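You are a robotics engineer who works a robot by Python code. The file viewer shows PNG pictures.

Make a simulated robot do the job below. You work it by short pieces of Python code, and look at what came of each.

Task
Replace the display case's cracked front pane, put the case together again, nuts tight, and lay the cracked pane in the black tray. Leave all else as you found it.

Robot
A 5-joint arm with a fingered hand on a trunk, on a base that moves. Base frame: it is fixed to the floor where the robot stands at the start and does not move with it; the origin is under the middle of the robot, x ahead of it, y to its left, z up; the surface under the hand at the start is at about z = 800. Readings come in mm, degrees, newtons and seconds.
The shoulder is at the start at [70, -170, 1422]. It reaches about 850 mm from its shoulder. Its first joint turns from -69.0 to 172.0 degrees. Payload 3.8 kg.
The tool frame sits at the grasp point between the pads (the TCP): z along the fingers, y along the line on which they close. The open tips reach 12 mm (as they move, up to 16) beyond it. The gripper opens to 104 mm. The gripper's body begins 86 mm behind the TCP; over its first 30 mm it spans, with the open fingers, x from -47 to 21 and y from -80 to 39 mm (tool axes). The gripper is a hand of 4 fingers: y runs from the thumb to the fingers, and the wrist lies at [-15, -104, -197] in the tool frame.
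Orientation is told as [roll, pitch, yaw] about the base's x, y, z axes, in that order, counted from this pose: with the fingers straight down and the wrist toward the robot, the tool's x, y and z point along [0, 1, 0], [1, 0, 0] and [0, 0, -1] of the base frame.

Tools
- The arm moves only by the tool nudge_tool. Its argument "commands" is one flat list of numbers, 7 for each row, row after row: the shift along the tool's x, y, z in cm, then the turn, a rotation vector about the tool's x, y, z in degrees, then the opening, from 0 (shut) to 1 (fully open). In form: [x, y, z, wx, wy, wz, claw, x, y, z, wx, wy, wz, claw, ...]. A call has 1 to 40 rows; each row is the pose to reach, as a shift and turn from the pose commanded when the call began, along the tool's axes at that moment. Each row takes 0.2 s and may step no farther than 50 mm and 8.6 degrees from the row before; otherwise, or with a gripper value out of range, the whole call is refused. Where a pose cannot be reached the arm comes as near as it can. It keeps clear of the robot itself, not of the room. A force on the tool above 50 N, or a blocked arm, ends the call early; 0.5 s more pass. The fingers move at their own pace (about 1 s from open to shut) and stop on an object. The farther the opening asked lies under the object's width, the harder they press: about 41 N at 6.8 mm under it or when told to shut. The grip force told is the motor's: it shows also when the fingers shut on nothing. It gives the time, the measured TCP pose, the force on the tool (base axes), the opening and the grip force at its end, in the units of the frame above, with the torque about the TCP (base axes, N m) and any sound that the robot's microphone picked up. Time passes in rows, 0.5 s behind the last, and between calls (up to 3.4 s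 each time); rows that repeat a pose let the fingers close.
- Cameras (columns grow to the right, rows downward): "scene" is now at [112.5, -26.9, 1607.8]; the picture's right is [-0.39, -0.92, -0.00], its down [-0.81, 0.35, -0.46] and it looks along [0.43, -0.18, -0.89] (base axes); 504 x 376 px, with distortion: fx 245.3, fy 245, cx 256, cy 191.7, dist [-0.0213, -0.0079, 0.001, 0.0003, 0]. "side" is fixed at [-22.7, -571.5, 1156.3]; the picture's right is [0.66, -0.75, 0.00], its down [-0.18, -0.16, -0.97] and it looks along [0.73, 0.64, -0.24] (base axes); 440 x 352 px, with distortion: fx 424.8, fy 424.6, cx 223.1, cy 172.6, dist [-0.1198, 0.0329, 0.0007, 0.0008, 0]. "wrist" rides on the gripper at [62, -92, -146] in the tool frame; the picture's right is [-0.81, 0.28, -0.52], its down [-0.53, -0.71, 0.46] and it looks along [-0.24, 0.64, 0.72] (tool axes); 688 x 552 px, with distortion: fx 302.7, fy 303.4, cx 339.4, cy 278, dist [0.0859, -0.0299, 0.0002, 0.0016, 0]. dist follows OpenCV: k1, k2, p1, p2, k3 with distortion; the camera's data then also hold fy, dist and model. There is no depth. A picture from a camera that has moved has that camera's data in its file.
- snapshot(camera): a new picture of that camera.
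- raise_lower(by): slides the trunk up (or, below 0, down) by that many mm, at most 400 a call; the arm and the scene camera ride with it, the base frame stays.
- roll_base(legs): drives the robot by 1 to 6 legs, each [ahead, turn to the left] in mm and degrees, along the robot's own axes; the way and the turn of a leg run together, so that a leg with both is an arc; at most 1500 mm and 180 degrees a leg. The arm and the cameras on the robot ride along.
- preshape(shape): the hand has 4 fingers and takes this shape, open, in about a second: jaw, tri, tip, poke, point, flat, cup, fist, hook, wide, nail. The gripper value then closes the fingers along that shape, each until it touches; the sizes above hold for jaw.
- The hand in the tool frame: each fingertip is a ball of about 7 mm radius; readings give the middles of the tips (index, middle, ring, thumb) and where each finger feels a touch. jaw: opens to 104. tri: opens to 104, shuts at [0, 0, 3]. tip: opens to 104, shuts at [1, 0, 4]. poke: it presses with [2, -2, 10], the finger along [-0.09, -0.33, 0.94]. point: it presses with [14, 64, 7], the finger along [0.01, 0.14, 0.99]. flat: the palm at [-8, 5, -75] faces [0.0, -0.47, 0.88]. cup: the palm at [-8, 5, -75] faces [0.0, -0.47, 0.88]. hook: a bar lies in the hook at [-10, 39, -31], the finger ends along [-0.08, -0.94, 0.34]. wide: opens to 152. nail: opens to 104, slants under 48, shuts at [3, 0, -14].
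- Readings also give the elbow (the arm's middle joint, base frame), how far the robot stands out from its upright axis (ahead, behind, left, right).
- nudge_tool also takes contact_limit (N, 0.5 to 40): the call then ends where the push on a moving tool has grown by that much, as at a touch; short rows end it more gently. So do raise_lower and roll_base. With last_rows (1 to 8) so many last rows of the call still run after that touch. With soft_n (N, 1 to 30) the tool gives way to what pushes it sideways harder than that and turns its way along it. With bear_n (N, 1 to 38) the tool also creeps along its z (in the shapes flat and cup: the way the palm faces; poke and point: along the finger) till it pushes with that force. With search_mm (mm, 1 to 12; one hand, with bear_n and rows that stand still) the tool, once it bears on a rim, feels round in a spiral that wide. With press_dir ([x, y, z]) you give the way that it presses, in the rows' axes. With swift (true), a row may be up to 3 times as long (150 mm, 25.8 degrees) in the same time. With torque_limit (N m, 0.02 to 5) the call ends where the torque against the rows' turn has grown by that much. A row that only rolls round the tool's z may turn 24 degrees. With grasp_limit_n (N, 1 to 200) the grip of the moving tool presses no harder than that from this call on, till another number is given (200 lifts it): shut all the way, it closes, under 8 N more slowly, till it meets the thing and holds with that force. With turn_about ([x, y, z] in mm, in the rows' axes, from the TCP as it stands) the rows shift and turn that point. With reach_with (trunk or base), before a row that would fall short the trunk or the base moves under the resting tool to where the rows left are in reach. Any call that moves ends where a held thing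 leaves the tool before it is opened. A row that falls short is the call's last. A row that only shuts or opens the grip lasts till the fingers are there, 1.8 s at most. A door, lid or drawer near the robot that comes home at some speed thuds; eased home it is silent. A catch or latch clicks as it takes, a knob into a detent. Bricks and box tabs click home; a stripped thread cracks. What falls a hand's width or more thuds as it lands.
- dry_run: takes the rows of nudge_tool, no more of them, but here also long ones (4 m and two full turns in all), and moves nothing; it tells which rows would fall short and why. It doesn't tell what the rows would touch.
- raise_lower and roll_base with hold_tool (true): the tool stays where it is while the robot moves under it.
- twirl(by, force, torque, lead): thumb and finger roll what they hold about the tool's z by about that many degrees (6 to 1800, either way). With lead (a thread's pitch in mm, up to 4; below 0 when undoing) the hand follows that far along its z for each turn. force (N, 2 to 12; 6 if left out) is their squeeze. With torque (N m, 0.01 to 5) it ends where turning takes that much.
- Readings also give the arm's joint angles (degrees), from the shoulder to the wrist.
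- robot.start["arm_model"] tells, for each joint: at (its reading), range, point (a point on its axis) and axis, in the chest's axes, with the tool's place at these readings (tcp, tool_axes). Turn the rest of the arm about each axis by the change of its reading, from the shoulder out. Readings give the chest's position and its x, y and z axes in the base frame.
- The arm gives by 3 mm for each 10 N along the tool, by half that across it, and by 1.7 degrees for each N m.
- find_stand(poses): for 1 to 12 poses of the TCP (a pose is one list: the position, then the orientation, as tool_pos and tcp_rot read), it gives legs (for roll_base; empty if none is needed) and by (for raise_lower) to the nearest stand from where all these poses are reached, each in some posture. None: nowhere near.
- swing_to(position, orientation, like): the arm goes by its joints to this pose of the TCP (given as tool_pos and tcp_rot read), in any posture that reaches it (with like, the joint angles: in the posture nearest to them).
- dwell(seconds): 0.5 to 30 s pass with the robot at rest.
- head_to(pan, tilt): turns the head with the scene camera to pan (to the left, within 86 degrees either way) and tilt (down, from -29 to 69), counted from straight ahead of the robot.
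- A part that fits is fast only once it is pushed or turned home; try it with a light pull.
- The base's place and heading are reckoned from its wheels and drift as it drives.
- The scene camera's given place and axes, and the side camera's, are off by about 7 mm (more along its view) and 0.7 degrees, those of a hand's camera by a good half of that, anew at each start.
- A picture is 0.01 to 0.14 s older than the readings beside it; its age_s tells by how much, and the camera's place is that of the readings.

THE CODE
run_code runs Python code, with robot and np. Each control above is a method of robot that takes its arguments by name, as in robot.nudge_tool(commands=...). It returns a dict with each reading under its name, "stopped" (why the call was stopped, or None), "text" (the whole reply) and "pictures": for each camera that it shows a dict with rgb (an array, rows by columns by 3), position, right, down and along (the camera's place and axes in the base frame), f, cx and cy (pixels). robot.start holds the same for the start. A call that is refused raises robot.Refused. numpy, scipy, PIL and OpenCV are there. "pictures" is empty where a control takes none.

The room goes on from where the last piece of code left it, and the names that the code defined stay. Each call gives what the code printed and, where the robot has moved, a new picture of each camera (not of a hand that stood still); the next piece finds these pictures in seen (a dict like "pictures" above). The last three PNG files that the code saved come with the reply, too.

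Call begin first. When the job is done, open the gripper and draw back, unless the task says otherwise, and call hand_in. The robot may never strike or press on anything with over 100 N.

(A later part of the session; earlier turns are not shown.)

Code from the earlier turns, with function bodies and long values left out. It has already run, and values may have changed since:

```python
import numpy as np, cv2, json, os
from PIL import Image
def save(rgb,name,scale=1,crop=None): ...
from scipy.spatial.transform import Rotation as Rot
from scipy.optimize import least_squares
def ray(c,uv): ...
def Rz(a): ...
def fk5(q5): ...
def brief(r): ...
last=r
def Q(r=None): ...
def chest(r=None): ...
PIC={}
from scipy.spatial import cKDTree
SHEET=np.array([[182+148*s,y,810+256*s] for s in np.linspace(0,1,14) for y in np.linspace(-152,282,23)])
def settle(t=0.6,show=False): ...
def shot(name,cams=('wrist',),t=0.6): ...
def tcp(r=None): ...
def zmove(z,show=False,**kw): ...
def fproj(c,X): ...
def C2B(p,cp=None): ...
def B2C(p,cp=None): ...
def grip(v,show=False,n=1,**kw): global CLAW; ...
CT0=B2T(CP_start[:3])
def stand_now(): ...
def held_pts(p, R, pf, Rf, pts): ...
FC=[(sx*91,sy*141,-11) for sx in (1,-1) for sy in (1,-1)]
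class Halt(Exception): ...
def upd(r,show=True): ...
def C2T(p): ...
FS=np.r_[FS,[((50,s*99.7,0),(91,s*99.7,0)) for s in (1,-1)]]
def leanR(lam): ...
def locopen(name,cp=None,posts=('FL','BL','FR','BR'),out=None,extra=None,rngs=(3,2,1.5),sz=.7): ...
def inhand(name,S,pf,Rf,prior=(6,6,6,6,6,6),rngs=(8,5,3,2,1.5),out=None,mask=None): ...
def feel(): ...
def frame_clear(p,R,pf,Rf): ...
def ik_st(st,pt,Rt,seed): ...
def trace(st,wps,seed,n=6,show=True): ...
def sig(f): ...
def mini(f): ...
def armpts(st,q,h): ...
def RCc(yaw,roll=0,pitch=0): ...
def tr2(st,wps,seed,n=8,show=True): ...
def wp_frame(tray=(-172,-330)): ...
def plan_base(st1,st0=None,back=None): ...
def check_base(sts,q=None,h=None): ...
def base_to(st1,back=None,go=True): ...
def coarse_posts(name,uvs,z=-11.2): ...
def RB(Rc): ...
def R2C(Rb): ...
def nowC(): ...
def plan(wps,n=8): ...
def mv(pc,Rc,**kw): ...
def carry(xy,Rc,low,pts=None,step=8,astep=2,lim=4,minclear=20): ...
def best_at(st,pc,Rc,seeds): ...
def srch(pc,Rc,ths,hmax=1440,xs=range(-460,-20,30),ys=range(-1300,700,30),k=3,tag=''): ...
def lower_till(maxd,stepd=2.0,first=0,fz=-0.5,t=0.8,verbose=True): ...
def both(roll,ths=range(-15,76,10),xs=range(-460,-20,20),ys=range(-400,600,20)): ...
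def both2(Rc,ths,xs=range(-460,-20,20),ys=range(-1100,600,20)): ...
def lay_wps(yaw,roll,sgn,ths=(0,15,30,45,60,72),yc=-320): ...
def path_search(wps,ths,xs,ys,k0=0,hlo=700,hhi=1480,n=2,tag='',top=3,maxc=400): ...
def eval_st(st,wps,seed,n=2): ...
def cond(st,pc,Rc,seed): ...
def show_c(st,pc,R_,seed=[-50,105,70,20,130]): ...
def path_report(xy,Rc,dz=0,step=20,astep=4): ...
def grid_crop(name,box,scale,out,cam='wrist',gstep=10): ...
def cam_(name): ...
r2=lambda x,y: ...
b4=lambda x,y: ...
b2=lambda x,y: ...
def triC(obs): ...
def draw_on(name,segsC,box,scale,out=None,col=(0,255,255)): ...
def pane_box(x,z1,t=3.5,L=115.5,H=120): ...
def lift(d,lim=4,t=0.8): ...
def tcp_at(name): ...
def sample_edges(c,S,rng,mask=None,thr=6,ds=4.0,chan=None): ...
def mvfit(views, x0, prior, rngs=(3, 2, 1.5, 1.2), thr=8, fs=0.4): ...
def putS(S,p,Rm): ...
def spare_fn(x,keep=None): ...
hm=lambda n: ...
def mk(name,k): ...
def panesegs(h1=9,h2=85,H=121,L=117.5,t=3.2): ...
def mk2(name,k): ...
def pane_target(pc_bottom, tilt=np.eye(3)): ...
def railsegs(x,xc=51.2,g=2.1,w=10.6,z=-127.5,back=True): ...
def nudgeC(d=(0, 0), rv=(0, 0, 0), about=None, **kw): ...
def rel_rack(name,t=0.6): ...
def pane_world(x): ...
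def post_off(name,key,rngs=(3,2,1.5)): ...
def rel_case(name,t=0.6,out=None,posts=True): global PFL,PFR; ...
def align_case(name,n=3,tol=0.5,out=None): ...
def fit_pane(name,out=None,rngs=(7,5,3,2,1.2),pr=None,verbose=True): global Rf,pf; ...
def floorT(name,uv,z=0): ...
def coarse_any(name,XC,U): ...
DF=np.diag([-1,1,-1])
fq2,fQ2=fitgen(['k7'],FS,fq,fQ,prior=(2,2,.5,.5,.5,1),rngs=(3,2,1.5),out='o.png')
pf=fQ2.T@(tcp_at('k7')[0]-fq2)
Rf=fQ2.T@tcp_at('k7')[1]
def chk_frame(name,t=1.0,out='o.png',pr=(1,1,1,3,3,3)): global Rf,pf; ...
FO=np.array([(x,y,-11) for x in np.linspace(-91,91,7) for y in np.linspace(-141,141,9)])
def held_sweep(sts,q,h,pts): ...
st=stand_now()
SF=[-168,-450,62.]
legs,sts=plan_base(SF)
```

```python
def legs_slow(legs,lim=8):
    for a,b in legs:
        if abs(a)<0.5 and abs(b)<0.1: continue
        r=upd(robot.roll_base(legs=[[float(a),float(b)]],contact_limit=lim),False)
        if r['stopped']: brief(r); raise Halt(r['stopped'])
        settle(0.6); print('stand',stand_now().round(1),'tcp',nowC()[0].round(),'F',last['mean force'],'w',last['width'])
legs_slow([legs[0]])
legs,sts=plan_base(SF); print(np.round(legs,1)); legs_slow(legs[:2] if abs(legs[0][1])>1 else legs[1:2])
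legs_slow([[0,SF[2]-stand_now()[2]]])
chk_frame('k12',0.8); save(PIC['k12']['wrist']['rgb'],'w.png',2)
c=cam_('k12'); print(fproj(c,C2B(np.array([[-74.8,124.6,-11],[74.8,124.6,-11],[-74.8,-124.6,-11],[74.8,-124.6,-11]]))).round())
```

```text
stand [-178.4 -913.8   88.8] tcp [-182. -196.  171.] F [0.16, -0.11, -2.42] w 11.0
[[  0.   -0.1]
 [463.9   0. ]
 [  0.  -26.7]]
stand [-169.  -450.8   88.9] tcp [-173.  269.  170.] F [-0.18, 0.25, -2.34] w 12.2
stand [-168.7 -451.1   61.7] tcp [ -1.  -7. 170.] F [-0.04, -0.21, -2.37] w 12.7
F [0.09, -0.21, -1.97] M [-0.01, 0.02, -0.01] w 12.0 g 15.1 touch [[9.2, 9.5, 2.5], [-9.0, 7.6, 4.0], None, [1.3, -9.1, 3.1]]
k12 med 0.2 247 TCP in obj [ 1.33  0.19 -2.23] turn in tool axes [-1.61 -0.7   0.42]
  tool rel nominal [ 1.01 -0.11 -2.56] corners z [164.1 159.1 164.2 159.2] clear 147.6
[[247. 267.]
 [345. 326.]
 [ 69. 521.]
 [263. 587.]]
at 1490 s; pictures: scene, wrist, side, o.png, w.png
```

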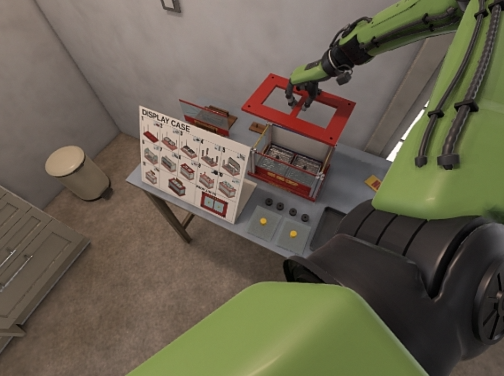

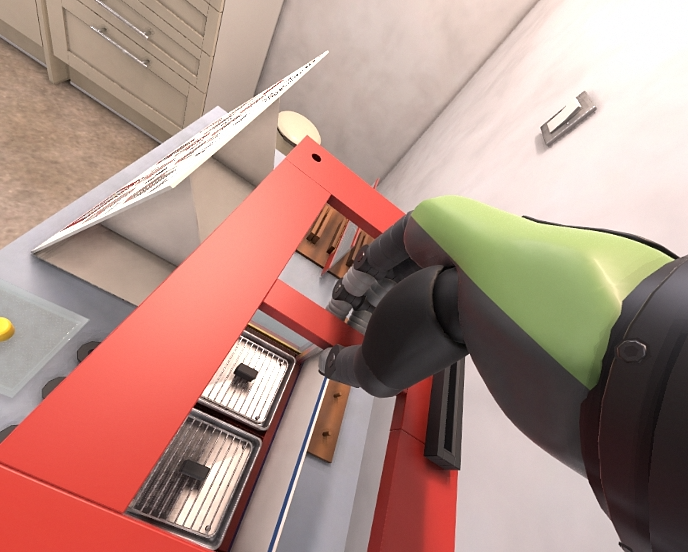

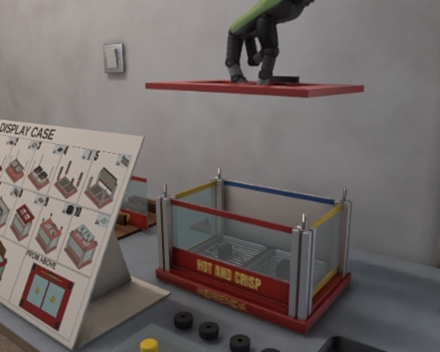

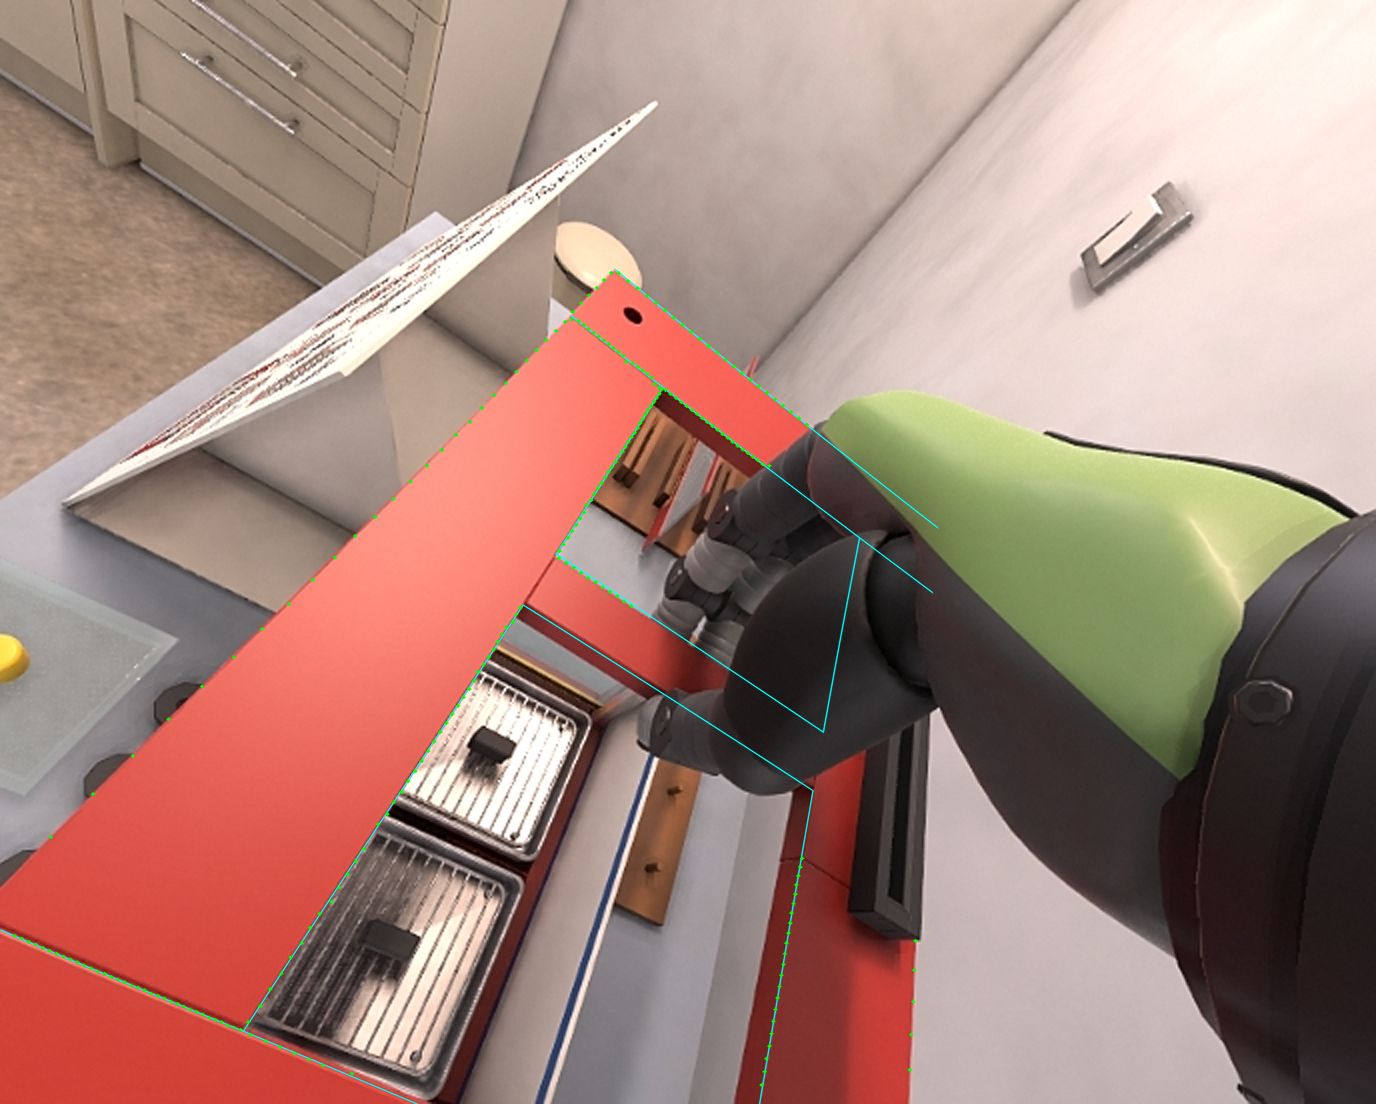

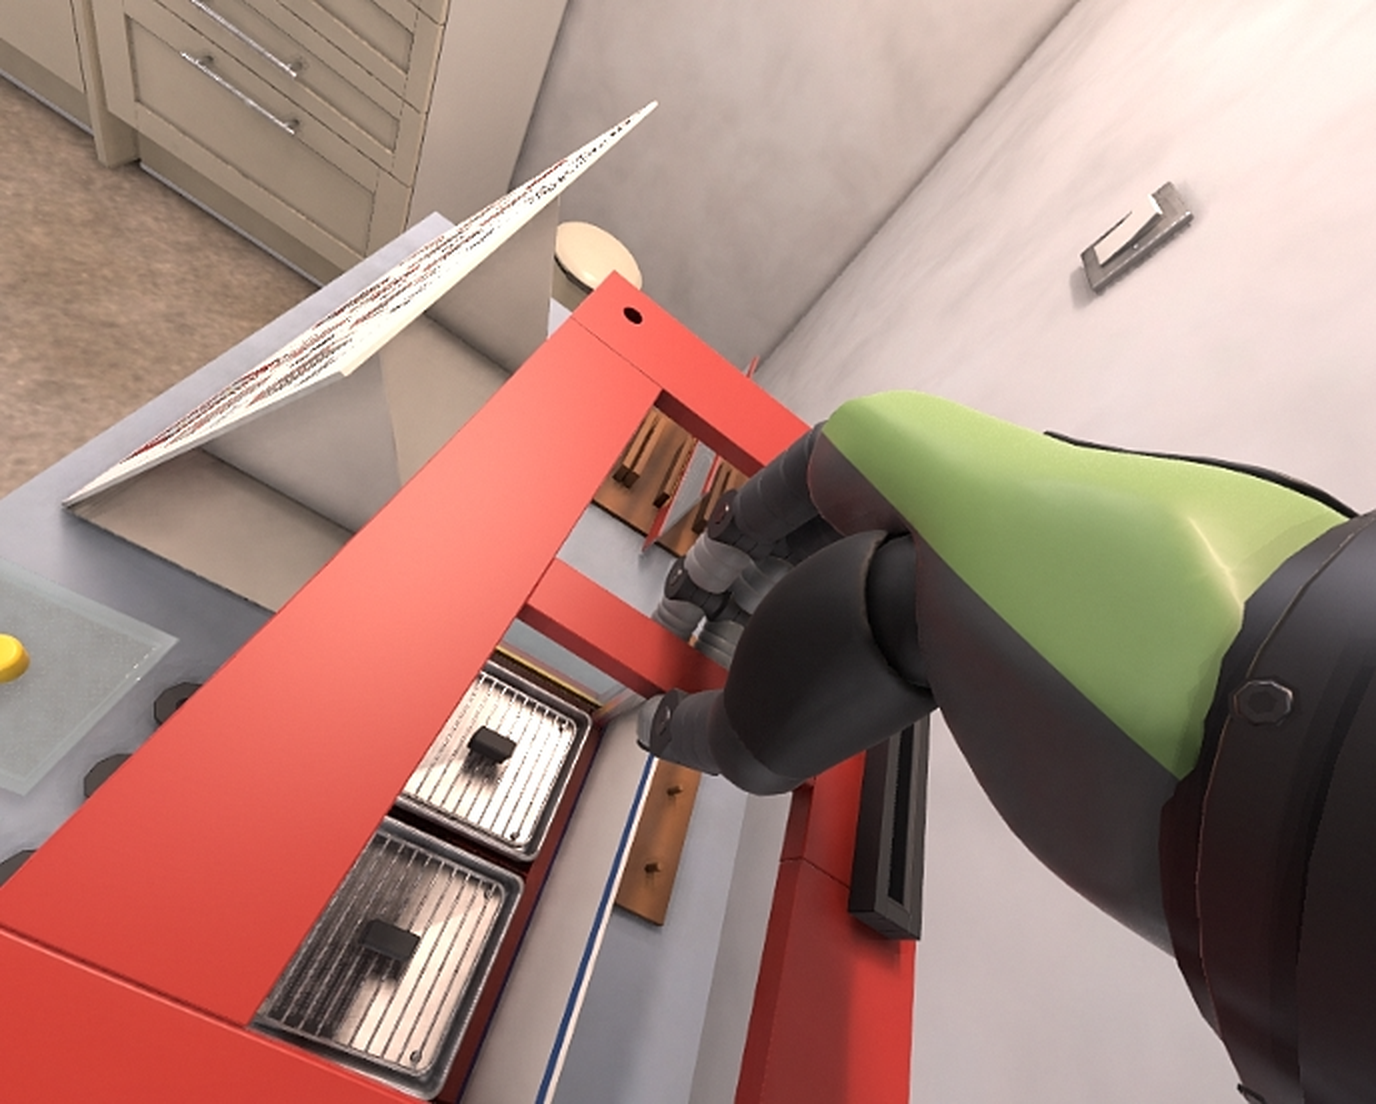

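```python
zmove(C2B([0,0,75])[2],contact_limit=3); settle()
path_report((55,-10),RCc(90))
carry((55,-10),RCc(90),50,step=8)
zmove(C2B([0,0,70])[2],contact_limit=3); settle()
chk_frame('m1',0.8,out=None); save(PIC['m1']['wrist']['rgb'],'w.png',2)
c=cam_('m1'); print(fproj(c,C2B(np.array([[-74.8,124.6,-11],[74.8,124.6,-11],[-74.8,-124.6,-11],[74.8,-124.6,-11]]))).round())
```

```text
path z 76.0 76.0 147.0 147.0 sheet [414. 254. 156. 202. 171.] mg 18 q [-46. 121.  65.  44.  99.]
at [ 55.4 -10.3 146.2] q [-46. 121.  65.  44.  99.] h 1333 F [-0.17, 0.02, -2.06] w 12.4
F [0.2, 0.29, -2.4] M [-0.01, -0.03, 0.03] w 10.9 g 14.9 touch [[9.1, 8.9, 3.5], [-8.7, 9.5, 4.5], None, [0.0, -8.4, 3.0]]
m1 med 0.23 256 TCP in obj [ 0.97  0.09 -2.08] turn in tool axes [ 1.41  0.51 -1.28]
  tool rel nominal [-0.41 -0.61 -1.29] corners z [59.7 61.7 60.6 62.7] clear 48.1
[[226. 179.]
 [352. 264.]
 [-78. 478.]
 [237. 588.]]
at 1510 s; pictures: scene, wrist, side, w.png
```

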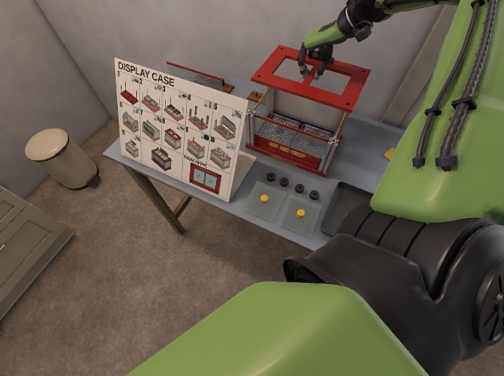

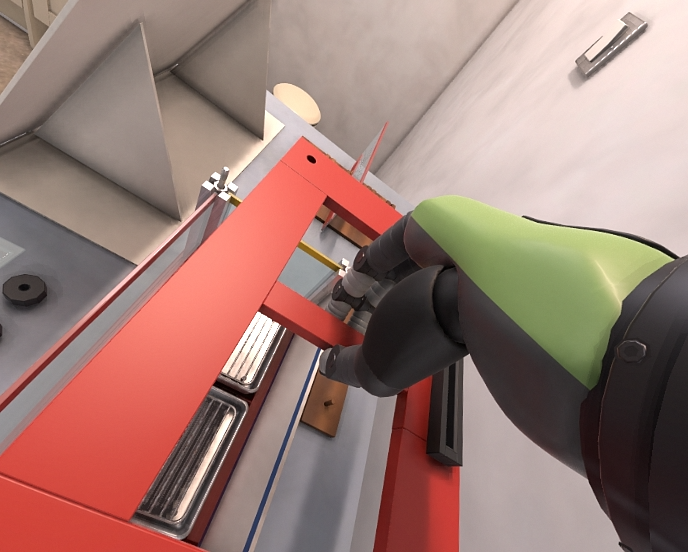

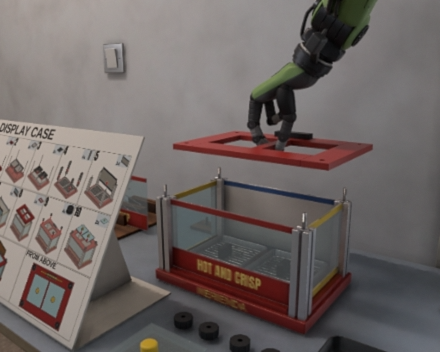

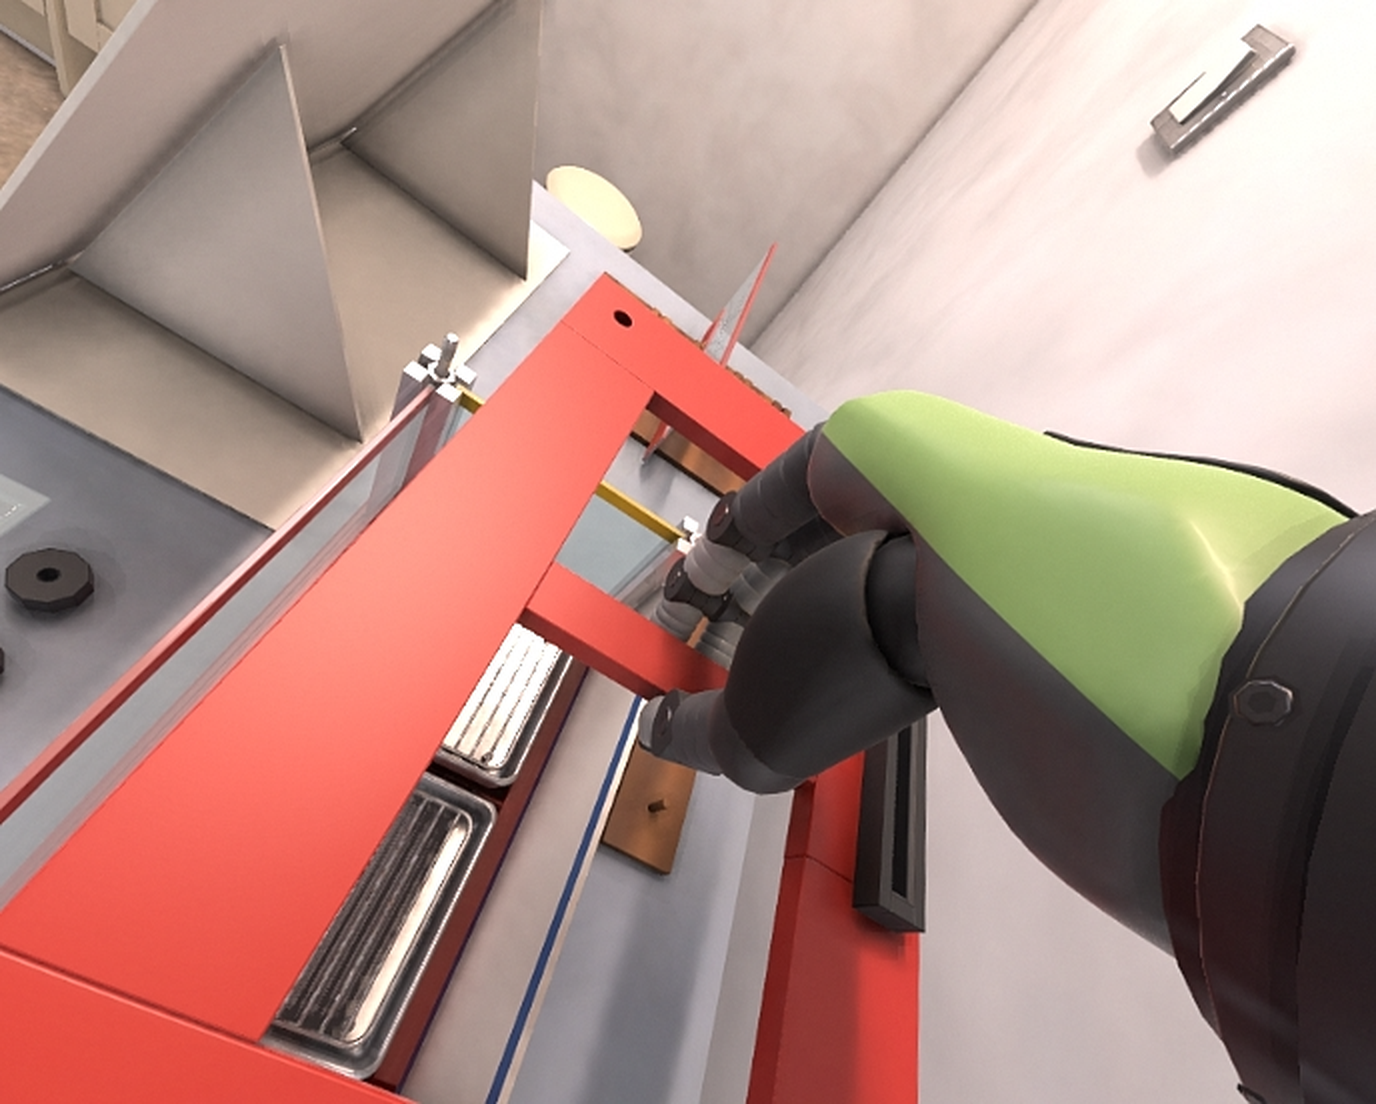

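```python
RODS={'FL':(-74.8,124.6),'BL':(74.8,124.6),'FR':(-74.8,-124.6),'BR':(74.8,-124.6)}
c0_=cam_('m1'); pm1,Rm1=tcp_at('m1'); MK=hm('m1')
def vis(pc):
    d=C2B(pc)-pm1; c=dict(c0_); c['position']=np.array(c0_['position'])+d; out=[]
    Ro=Rm1@Rf.T; po=pm1+d-Ro@pf
    for k,(x,y) in RODS.items():
        ok=True
        for dx,dy,z in ((0,0,12),(12,12,-11),(-12,-12,-11),(12,-12,-11),(-12,12,-11)):
            X=C2B([x+dx,y+dy,z]); uv=fproj(c,X[None])[0]
            if not(10<uv[0]<678 and 10<uv[1]<542) or MK[int(uv[1]),int(uv[0])]: ok=False;break
            a=Ro.T@(np.array(c['position'])-po); b=Ro.T@(X-po)
            sides=[]
            for zz in (0,-11):
                P_=a+(b-a)*(a[2]-zz)/(a[2]-b[2])
                if abs(P_[0])>93 or abs(P_[1])>143: sides.append(0)
                elif abs(P_[0])<48 and 12<abs(P_[1])<98: sides.append(np.sign(P_[1]))
                else: sides.append(None)
            if None in sides or sides[0]!=sides[1]: ok=False;break
        if ok: out.append(k)
    return out
for z in (50,90):
  print('z',z)
  for x in (70,50,30,0,-30,-50): print(x,[ (y,''.join(v)) for y in range(-200,61,20) for v in [vis((x,y,z))] if len(v)>=1 ])
```

```text
z 50
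70 [(-200, 'FLBLFR'), (-180, 'FLBLFR'), (-160, 'FLBLFR'), (-140, 'FLBLFR'), (-120, 'FLFR'), (-100, 'FLFRBR'), (-80, 'FLBR'), (-60, 'FLBR'), (-40, 'FL'), (-20, 'FL'), (0, 'FL'), (20, 'FL'), (40, 'FL'), (60, 'FL')]
50 [(-200, 'FLBLFR'), (-180, 'FLBLFR'), (-160, 'FLBLFR'), (-140, 'FLBLFR'), (-120, 'FLFR'), (-100, 'FLFRBR'), (-80, 'FLFRBR'), (-60, 'FLBR'), (-40, 'FL'), (-20, 'FL'), (0, 'FL'), (20, 'FL'), (40, 'FL'), (60, 'FL')]
30 [(-200, 'FLBL'), (-180, 'FL'), (-160, 'FL'), (-140, 'FL'), (-100, 'BR'), (-80, 'BR'), (-60, 'BR')]
0 [(-200, 'FL'), (-180, 'FL'), (-160, 'FL'), (-140, 'FL')]
-30 [(-200, 'FL'), (-180, 'FL'), (-160, 'FL'), (-140, 'FL')]
-50 [(-200, 'FLFR'), (-180, 'FL'), (-160, 'FL'), (-140, 'FL'), (-120, 'FR'), (-100, 'FR'), (-80, 'FR'), (-60, 'FR'), (-40, 'FR'), (0, 'FL'), (20, 'FL'), (40, 'FL')]
z 90
70 [(-200, 'FLBLFR'), (-180, 'FLFR'), (-160, 'FLFR'), (-140, 'FLFR'), (-120, 'FLFRBR'), (-100, 'FLFRBR'), (-80, 'FLBR'), (-60, 'FLBR'), (-40, 'FLBLBR'), (-20, 'FLBL'), (0, 'FL'), (20, 'FL'), (40, 'FL'), (60, 'FL')]
50 [(-200, 'FLBL'), (-180, 'FL'), (-160, 'FL'), (-140, 'FL'), (-120, 'FLBR'), (-100, 'FLBR'), (-80, 'BR'), (-60, 'BR')]
30 [(-200, 'FLBL'), (-120, 'BR'), (-100, 'BR'), (-80, 'BR'), (-60, 'BR')]
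0 [(-200, 'FL'), (-120, 'BR'), (-100, 'BR'), (-80, 'BR'), (-60, 'BR')]
-30 [(-200, 'FL')]
-50 [(-200, 'FL'), (-140, 'FR'), (-120, 'FR'), (-100, 'FR'), (-80, 'FR'), (-60, 'FR'), (-40, 'FR'), (0, 'FL'), (20, 'FL')]
at 1510 s; pictures: none, as the robot has not moved
```

```python
carry((64,-95),RCc(90),36,step=8); zmove(C2B([0,0,52])[2],contact_limit=3); settle(); chk_frame('m2',0.8,out=None)
carry((64,-160),RCc(90),36,step=8); zmove(C2B([0,0,52])[2],contact_limit=3); settle(); chk_frame('m3',0.8,out=None)
save(PIC['m2']['wrist']['rgb'],'a.png',2); save(PIC['m3']['wrist']['rgb'],'b.png',2)
for n in ('m2','m3'): print(fproj(cam_(n),C2B(np.array([[*RODS[k],-11] for k in RODS]))).round())
```

```text
at [ 63.4 -94.4  40.6] q [-50. 110.  64.  43.  87.] h 1304 F [-0.01, 0.21, -2.03] w 11.2
F [-0.14, 0.06, -2.12] M [0.0, 0.02, 0.01] w 11.8 g 14.7 touch [[9.1, 8.9, 4.2], [-8.4, 8.7, 4.2], None, [2.1, -9.4, 3.5]]
m2 med 0.3 128 TCP in obj [ 0.78 -1.09 -1.75] turn in tool axes [-1.75  1.09  0.42]
  tool rel nominal [ 1.33 -1.71 -1.7 ] corners z [43.8 37.3 49.  42.5] clear 37.6
at [  63.7 -160.    51.8] q [-53. 102.  60.  47.  79.] h 1354 F [-0.05, 0.11, -2.39] w 11.3
F [0.32, 0.1, -2.06] M [-0.01, -0.04, 0.0] w 11.5 g 14.5 touch [[8.8, 10.6, 4.1], [-8.2, 8.8, 3.9], None, [-0.2, -9.5, 3.0]]
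m3 med 0.23 252 TCP in obj [ 1.13 -0.37 -2.14] turn in tool axes [ 1.5  -1.21  0.57]
  tool rel nominal [-0.14 -0.47 -2.28] corners z [41.9 42.7 43.1 43.8] clear 39.9
[[260. 124.]
 [370. 206.]
 [ 59. 304.]
 [296. 415.]]
[[284. 102.]
 [381. 179.]
 [143. 229.]
 [324. 333.]]
at 1532 s; pictures: scene, wrist, side, a.png, b.png
```

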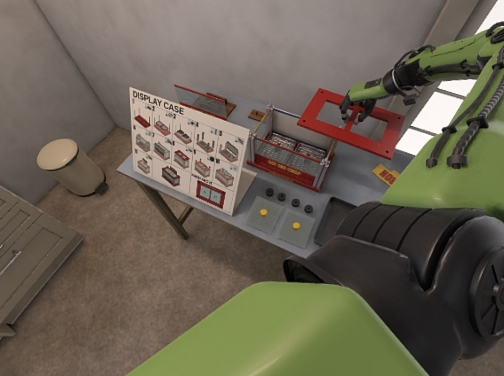

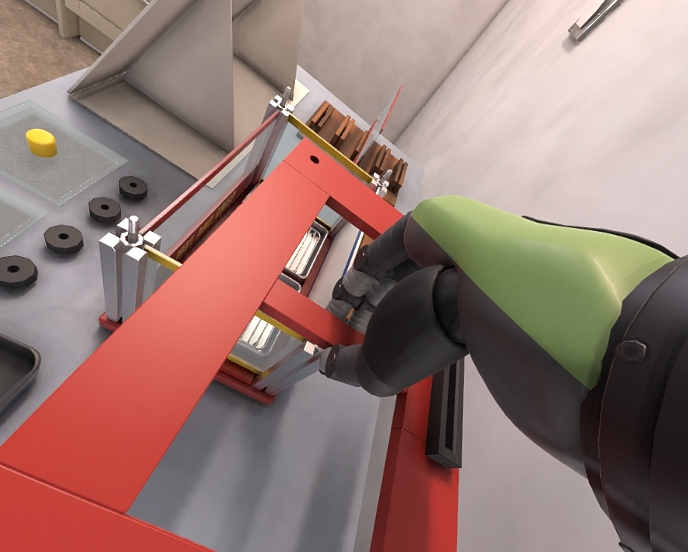

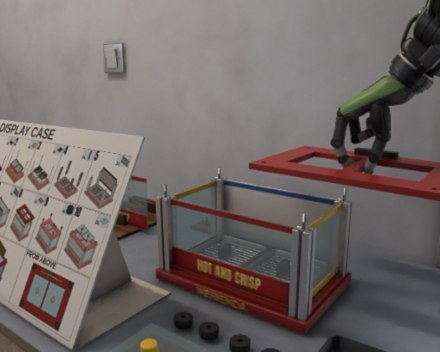

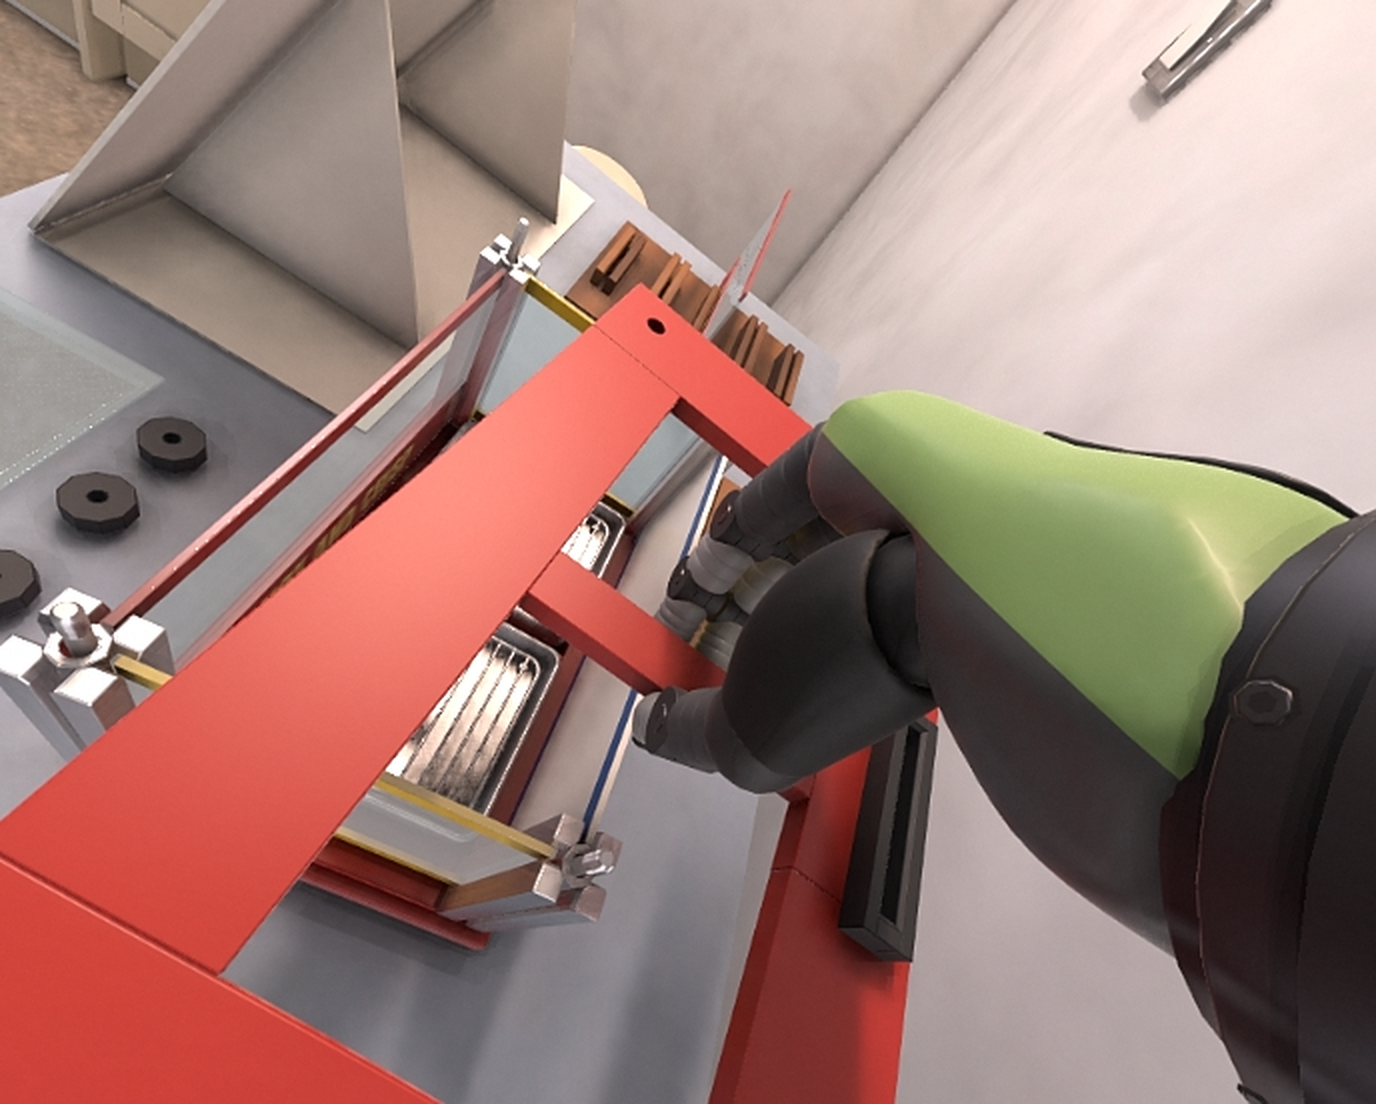

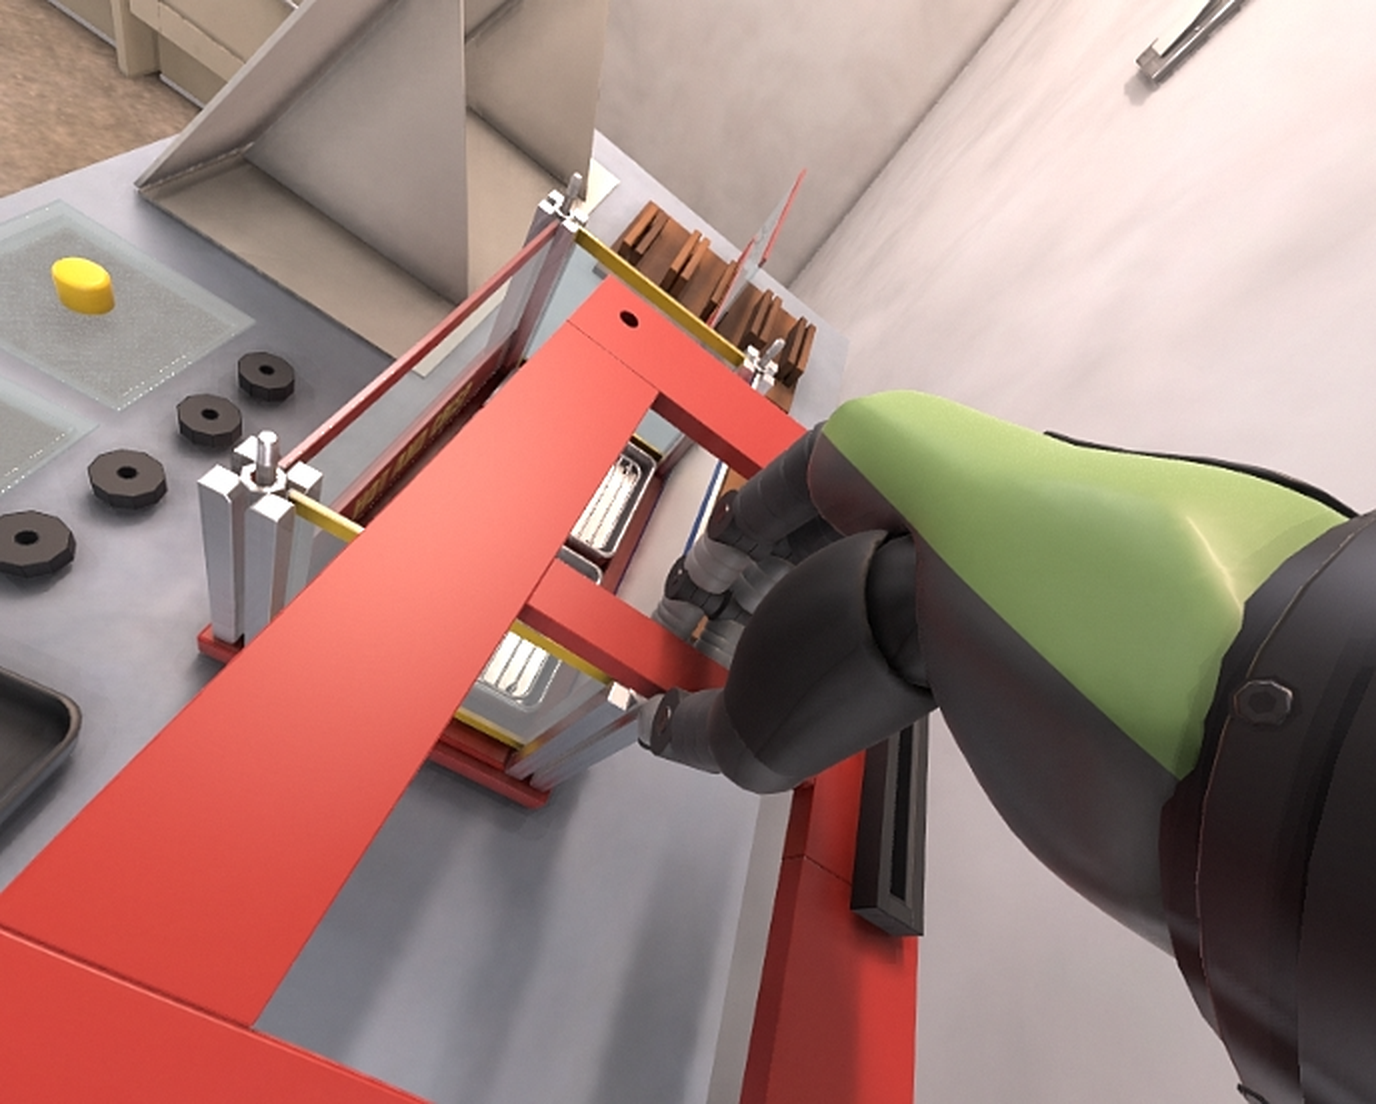

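```python
cp2=coarse_posts('m2',{'FL':(255,130),'FR':(39,323),'BR':(290,432)}); cp2=locopen('m2',cp2,posts=('FL','FR','BR'))
cp3=coarse_posts('m3',{'FL':(281,106),'BL':(380,184),'FR':(132,240)}); cp3=locopen('m3',cp3,posts=('FL','BL','FR'))
CP=np.array([(cp2[0]+cp3[0])/2,(cp2[1]+cp3[1])/2,962.1,(cp2[3]+cp3[3])/2]); print(CP,stand_now())
def rod_crop(name,key,r=18,scale=12):
    c=cam_(name); x,y=RODS[key]; uv=fproj(c,C2B([x,y,2])[None])[0]; box=tuple(int(v) for v in (uv[0]-r,uv[1]-r,uv[0]+r,uv[1]+r)); box=(box[0],box[1],box[0]+2*r,box[1]+2*r)
    a_=np.linspace(0,2*np.pi,13); S=[]
    for rr,z in ((2.2,12),(3,-11)):
        P_=np.c_[x+rr*np.cos(a_),y+rr*np.sin(a_),np.full(13,z)]; S+=list(zip(P_[:-1],P_[1:]))
    im=draw_on(name,S,box,scale); cv2.putText(im,name+key,(5,20),cv2.FONT_HERSHEY_SIMPLEX,.7,(0,160,0),2); return im
Image.fromarray(np.vstack([np.hstack([rod_crop('m2','FL'),rod_crop('m2','FR'),rod_crop('m2','BR')]),np.hstack([rod_crop('m3','FL'),rod_crop('m3','FR'),rod_crop('m3','BL')]),np.hstack([rod_crop('m1','FL')]*3)])).save('a.png')
```

```text
coarse [ 499.86 -154.08    7.32] res [-0.4 -1.7  0.7 -0.5 -0.3  1.4]
m2 open case pose [ 499.29 -154.12  962.49    7.41] med 0.26 131
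coarse [ 500.68 -153.56    7.07] res [ 0.3  0.2 -0.1 -0.3 -0.1  0.1]
m3 open case pose [ 500.01 -153.37  963.19    7.09] med 0.35 89
[ 499.65 -153.74  962.1     7.25] [-169.9  -438.35   61.57]
at 1532 s; pictures: a.png
```

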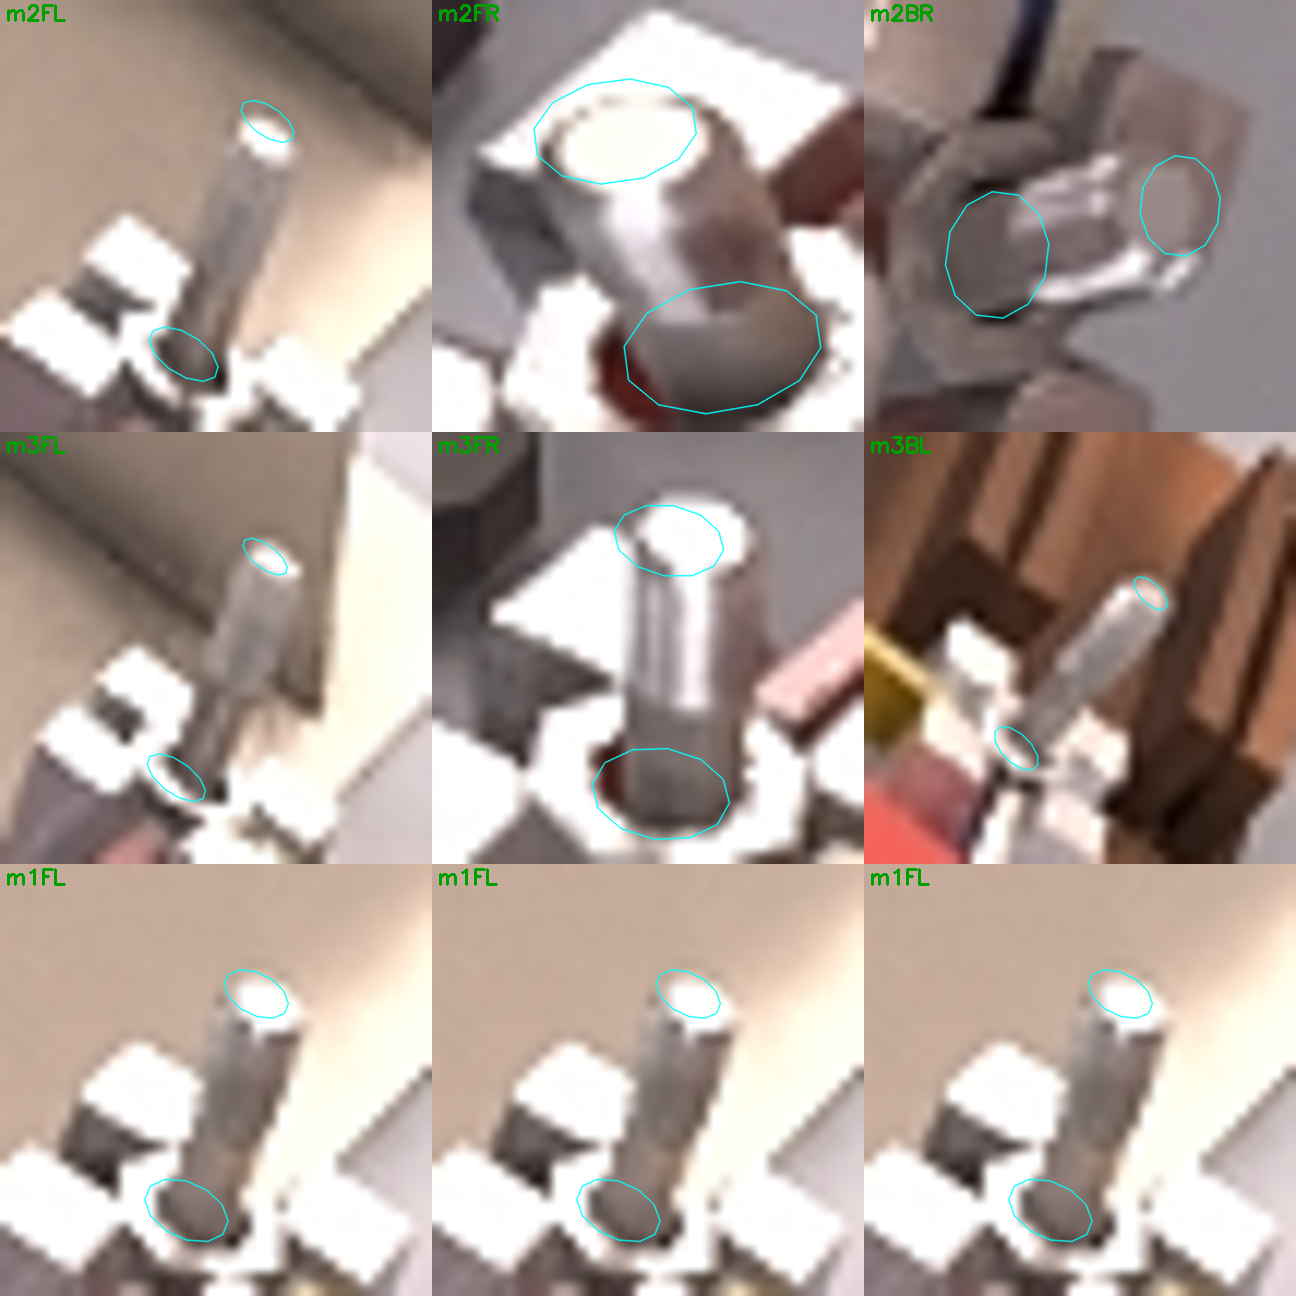

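```python
meas=[('m2','FL',(-.1,1.6)),('m2','FR',(1.4,.75)),('m2','BR',(-1.3,.5)),('m3','FL',(.5,.3)),('m3','FR',(1.9,-.4)),('m3','BL',(-.7,.3)),('m1','FL',(.8,.5))]
U=[fproj(cam_(n),C2B([*RODS[k],12])[None])[0]+d for n,k,d in meas]
def f(x,free):
    a_,b_=(x[4],x[5]) if free else (74.8,124.6)
    r_=[fproj(cam_(n),C2B([np.sign(RODS[k][0])*a_,np.sign(RODS[k][1])*b_,x[3]],[x[0],x[1],CP[2],x[2]])[None])[0]-u for (n,k,_),u in zip(meas,U)]
    return np.r_[np.ravel(r_),(x[3]-12)*0.5,(x[4]-74.8)*.3,(x[5]-124.6)*.3]
for free in (False,True):
    s=least_squares(f,[CP[0],CP[1],CP[3],12,74.8,124.6],args=(free,)); print(s.x,s.fun.round(1))
# hole position in the frame model, from the in-hand pictures
for n in ('m3','k12','k11'):
    pfx,Rfx,po,Ro=inhand(n,FS,pf,Rf,prior=(1,1,1,3,3,3),rngs=(5,3,2,1.5)); c=cam_(n); g=c['rgb'].astype(float)[...,0]
    uv=fproj(c,(po+Ro@[-74.8,124.6,0])[None])[0]; u0,v0=uv.round().astype(int); w_=np.clip(np.median(g[v0-8:v0+9,u0-8:u0+9])-g[v0-8:v0+9,u0-8:u0+9]-20,0,120)
    cu=np.array([(w_.sum(0)*np.arange(u0-8,u0+9)).sum(),(w_.sum(1)*np.arange(v0-8,v0+9)).sum()])/w_.sum()
    o_,d=ray(c,cu); o_=Ro.T@(np.ravel(o_)-po); d=Ro.T@np.ravel(d); print(n,'FL hole in frame',(o_-d*o_[2]/d[2]).round(2))
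```

```text
[ 499.93 -153.42    7.15   11.17   74.8   124.6 ] [ 0.5 -0.6  0.  -0.6  0.9 -0.5 -0.2  0.6 -1.3  0.9  0.6  0.4 -0.2  0.4 -0.4  0.   0. ]
[ 499.89 -154.62    7.17   12.53   73.96  123.93] [ 0.7 -0.7 -0.  -0.2  0.2 -0.6  0.1  0.4 -0.7  0.7  0.4 -0.2 -0.3  0.7  0.3 -0.3 -0.2]
m3 med 0.22 252 TCP in obj [ 1.14 -0.37 -2.15] turn in tool axes [ 0.01 -0.01  0.  ]
m3 FL hole in frame [-74.63 123.59   0.  ]
k12 med 0.19 247 TCP in obj [ 1.32  0.19 -2.22] turn in tool axes [-1.15 -0.35  0.29]
k12 FL hole in frame [-74.59 123.73   0.  ]
k11 med 0.24 258 TCP in obj [ 1.91 -0.17 -2.66] turn in tool axes [ 0.46  0.33 -0.13]
k11 FL hole in frame [-74.33 123.46   0.  ]
at 1532 s; pictures: none, as the robot has not moved
```

```python
CP=np.array([499.9,-154.0,962.1,7.16])
HOL=np.array([(*RODS[k],-11) for k in RODS],float)
def frame_state(name,t=0.8,out=None,side=False):
    global pf,Rf
    shot(name,('wrist','side') if side else ('wrist',),t=t)
    p,R=tcp_at(name); c=cam_(name); m=hm(name); Ro=R@Rf.T; best=None
    def pose_(v): return Ro@Rot.from_rotvec(np.radians(v[3:])).as_matrix(),pf+v[:3]
    def fn(v):
        Rm,po=pose_(v); return putS(FS-po,p,Rm)
    for v0 in (0,2.5,-2.5,5,-5):
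        v,med,E_,sd=mvfit([(c,fn,m)],[0,0,0,0,0,v0],(.7,.7,.5,3,3,3),rngs=(4,2.5,1.5,1.2))
        sc_=len(E_[0])*np.exp(-med/0.4)
        if best is None or sc_>best[0]: best=(sc_,v,med,E_)
        if med<0.24 and len(E_[0])>215: break
    _,v,med,E_=best; Rm,pf=pose_(v); Rf=Rm.T@R
    pa=tcp()[0]; H_=B2C(putS(HOL-pf,(p+pa)/2,Rm)); tl=Rot.from_matrix(R2C(Rm)).as_rotvec(degrees=True); e=H_.mean(0)
    print(name,'med',round(med,2),len(E_[0]),'pf',pf.round(1),'centre',e.round(1),'tilt',tl.round(2),'z',H_[:,2].round(1),'worst',np.linalg.norm(H_[:,:2]-HOL[:,:2],axis=1).max().round(1),'F',last['mean force'])
    if out: draw_on(name,B2C(fn(v).reshape(-1,3)).reshape(-1,2,3),(0,100,520,552),2,out)
    return e,tl,H_
def align_frame(name,n=4,tol=0.6,atol=0.25):
    for i in range(n):
        e,tl,H_=frame_state(name)
        if np.linalg.norm(e[:2])<tol and abs(tl[2])<atol and np.abs(tl[:2]).max()<0.5: return True
        if i==n-1: return False
        nudgeC(-e[:2]*0.8,-tl*[0.7,0.7,0.9])
frame_state('m4')
carry((30,-60),Rf,36,step=8); carry((1,0),Rf,36,step=8)
e,tl,H_=frame_state('m4'); upd(robot.raise_lower(by=float(26-H_[:,2].min()),contact_limit=3),False)
print(align_frame('m5'))
e,tl,H_=frame_state('m5'); upd(robot.raise_lower(by=float(17-H_[:,2].min())),False)
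e,tl,H_=frame_state('m6',out='o.png',side=True); save(PIC['m6']['side']['rgb'],'d.png',5,crop=(130,140,380,270))
```

```text
m4 med 0.21 170 pf [ 1.1  0.2 -2.3] centre [  62.8 -147.9   43. ] tilt [ 0.16  0.17 -2.34] z [43.6 43.2 42.9 42.5] worst 165.6 F [0.03, 0.19, -1.98]
at [ 30.1 -59.6  73.2] q [-50. 111.  72.  37.  86.] h 1356 F [0.11, 0.18, -2.27] w 12.1
at [ 2.4 -1.8 99. ] q [-48. 117.  80.  30.  94.] h 1355 F [-0.19, -0.17, -1.9] w 12.1
m4 med 0.21 175 pf [ 1.1 -1.2 -2.1] centre [ 1.8 -1.1 90. ] tilt [-1.1  -0.54 -0.62] z [86.9 88.3 91.6 93. ] worst 3.8 F [-0.31, 0.02, -1.76]
m5 med 0.21 170 pf [ 1.5 -1.3 -1.9] centre [ 1.8 -0.1 28.7] tilt [-0.76 -0.92 -0.38] z [25.9 28.3 29.1 31.5] worst 2.7 F [-0.27, 0.07, -2.41]
m5 med 0.25 177 pf [ 1.1 -1.1 -2. ] centre [ 1.3 -0.1 29.3] tilt [ 0.4   0.34 -1.47] z [30.6 29.7 28.8 27.9] worst 4.9 F [-0.25, 0.42, -2.23]
m5 med 0.26 179 pf [ 0.6 -0.1 -2.2] centre [ 0.2 -1.4 29.9] tilt [0.32 0.55 1.26] z [31.3 29.9 29.9 28.5] worst 4.2 F [0.0, -0.07, -2.23]
m5 med 0.26 183 pf [ 0.6 -0.1 -2.3] centre [ 0.6  0.2 30. ] tilt [ 0.12 -0.1   0.27] z [30.1 30.3 29.6 29.8] worst 1.3 F [-0.09, -0.31, -2.15]
False
m5 med 0.21 177 pf [ 0.7  0.1 -2.1] centre [ 0.5  0.  29.7] tilt [ 0.58 -0.19  1.27] z [30.7 31.2 28.2 28.7] worst 3.7 F [-0.03, -0.24, -2.16]
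m6 med 0.27 179 pf [ 0.8 -0.7 -2.1] centre [ 0.   0.8 18.8] tilt [ 0.02 -0.34  0.93] z [18.4 19.3 18.3 19.2] worst 2.9 F [0.12, -0.15, -2.32]
at 1561 s; pictures: scene, wrist, side, o.png, d.png
```

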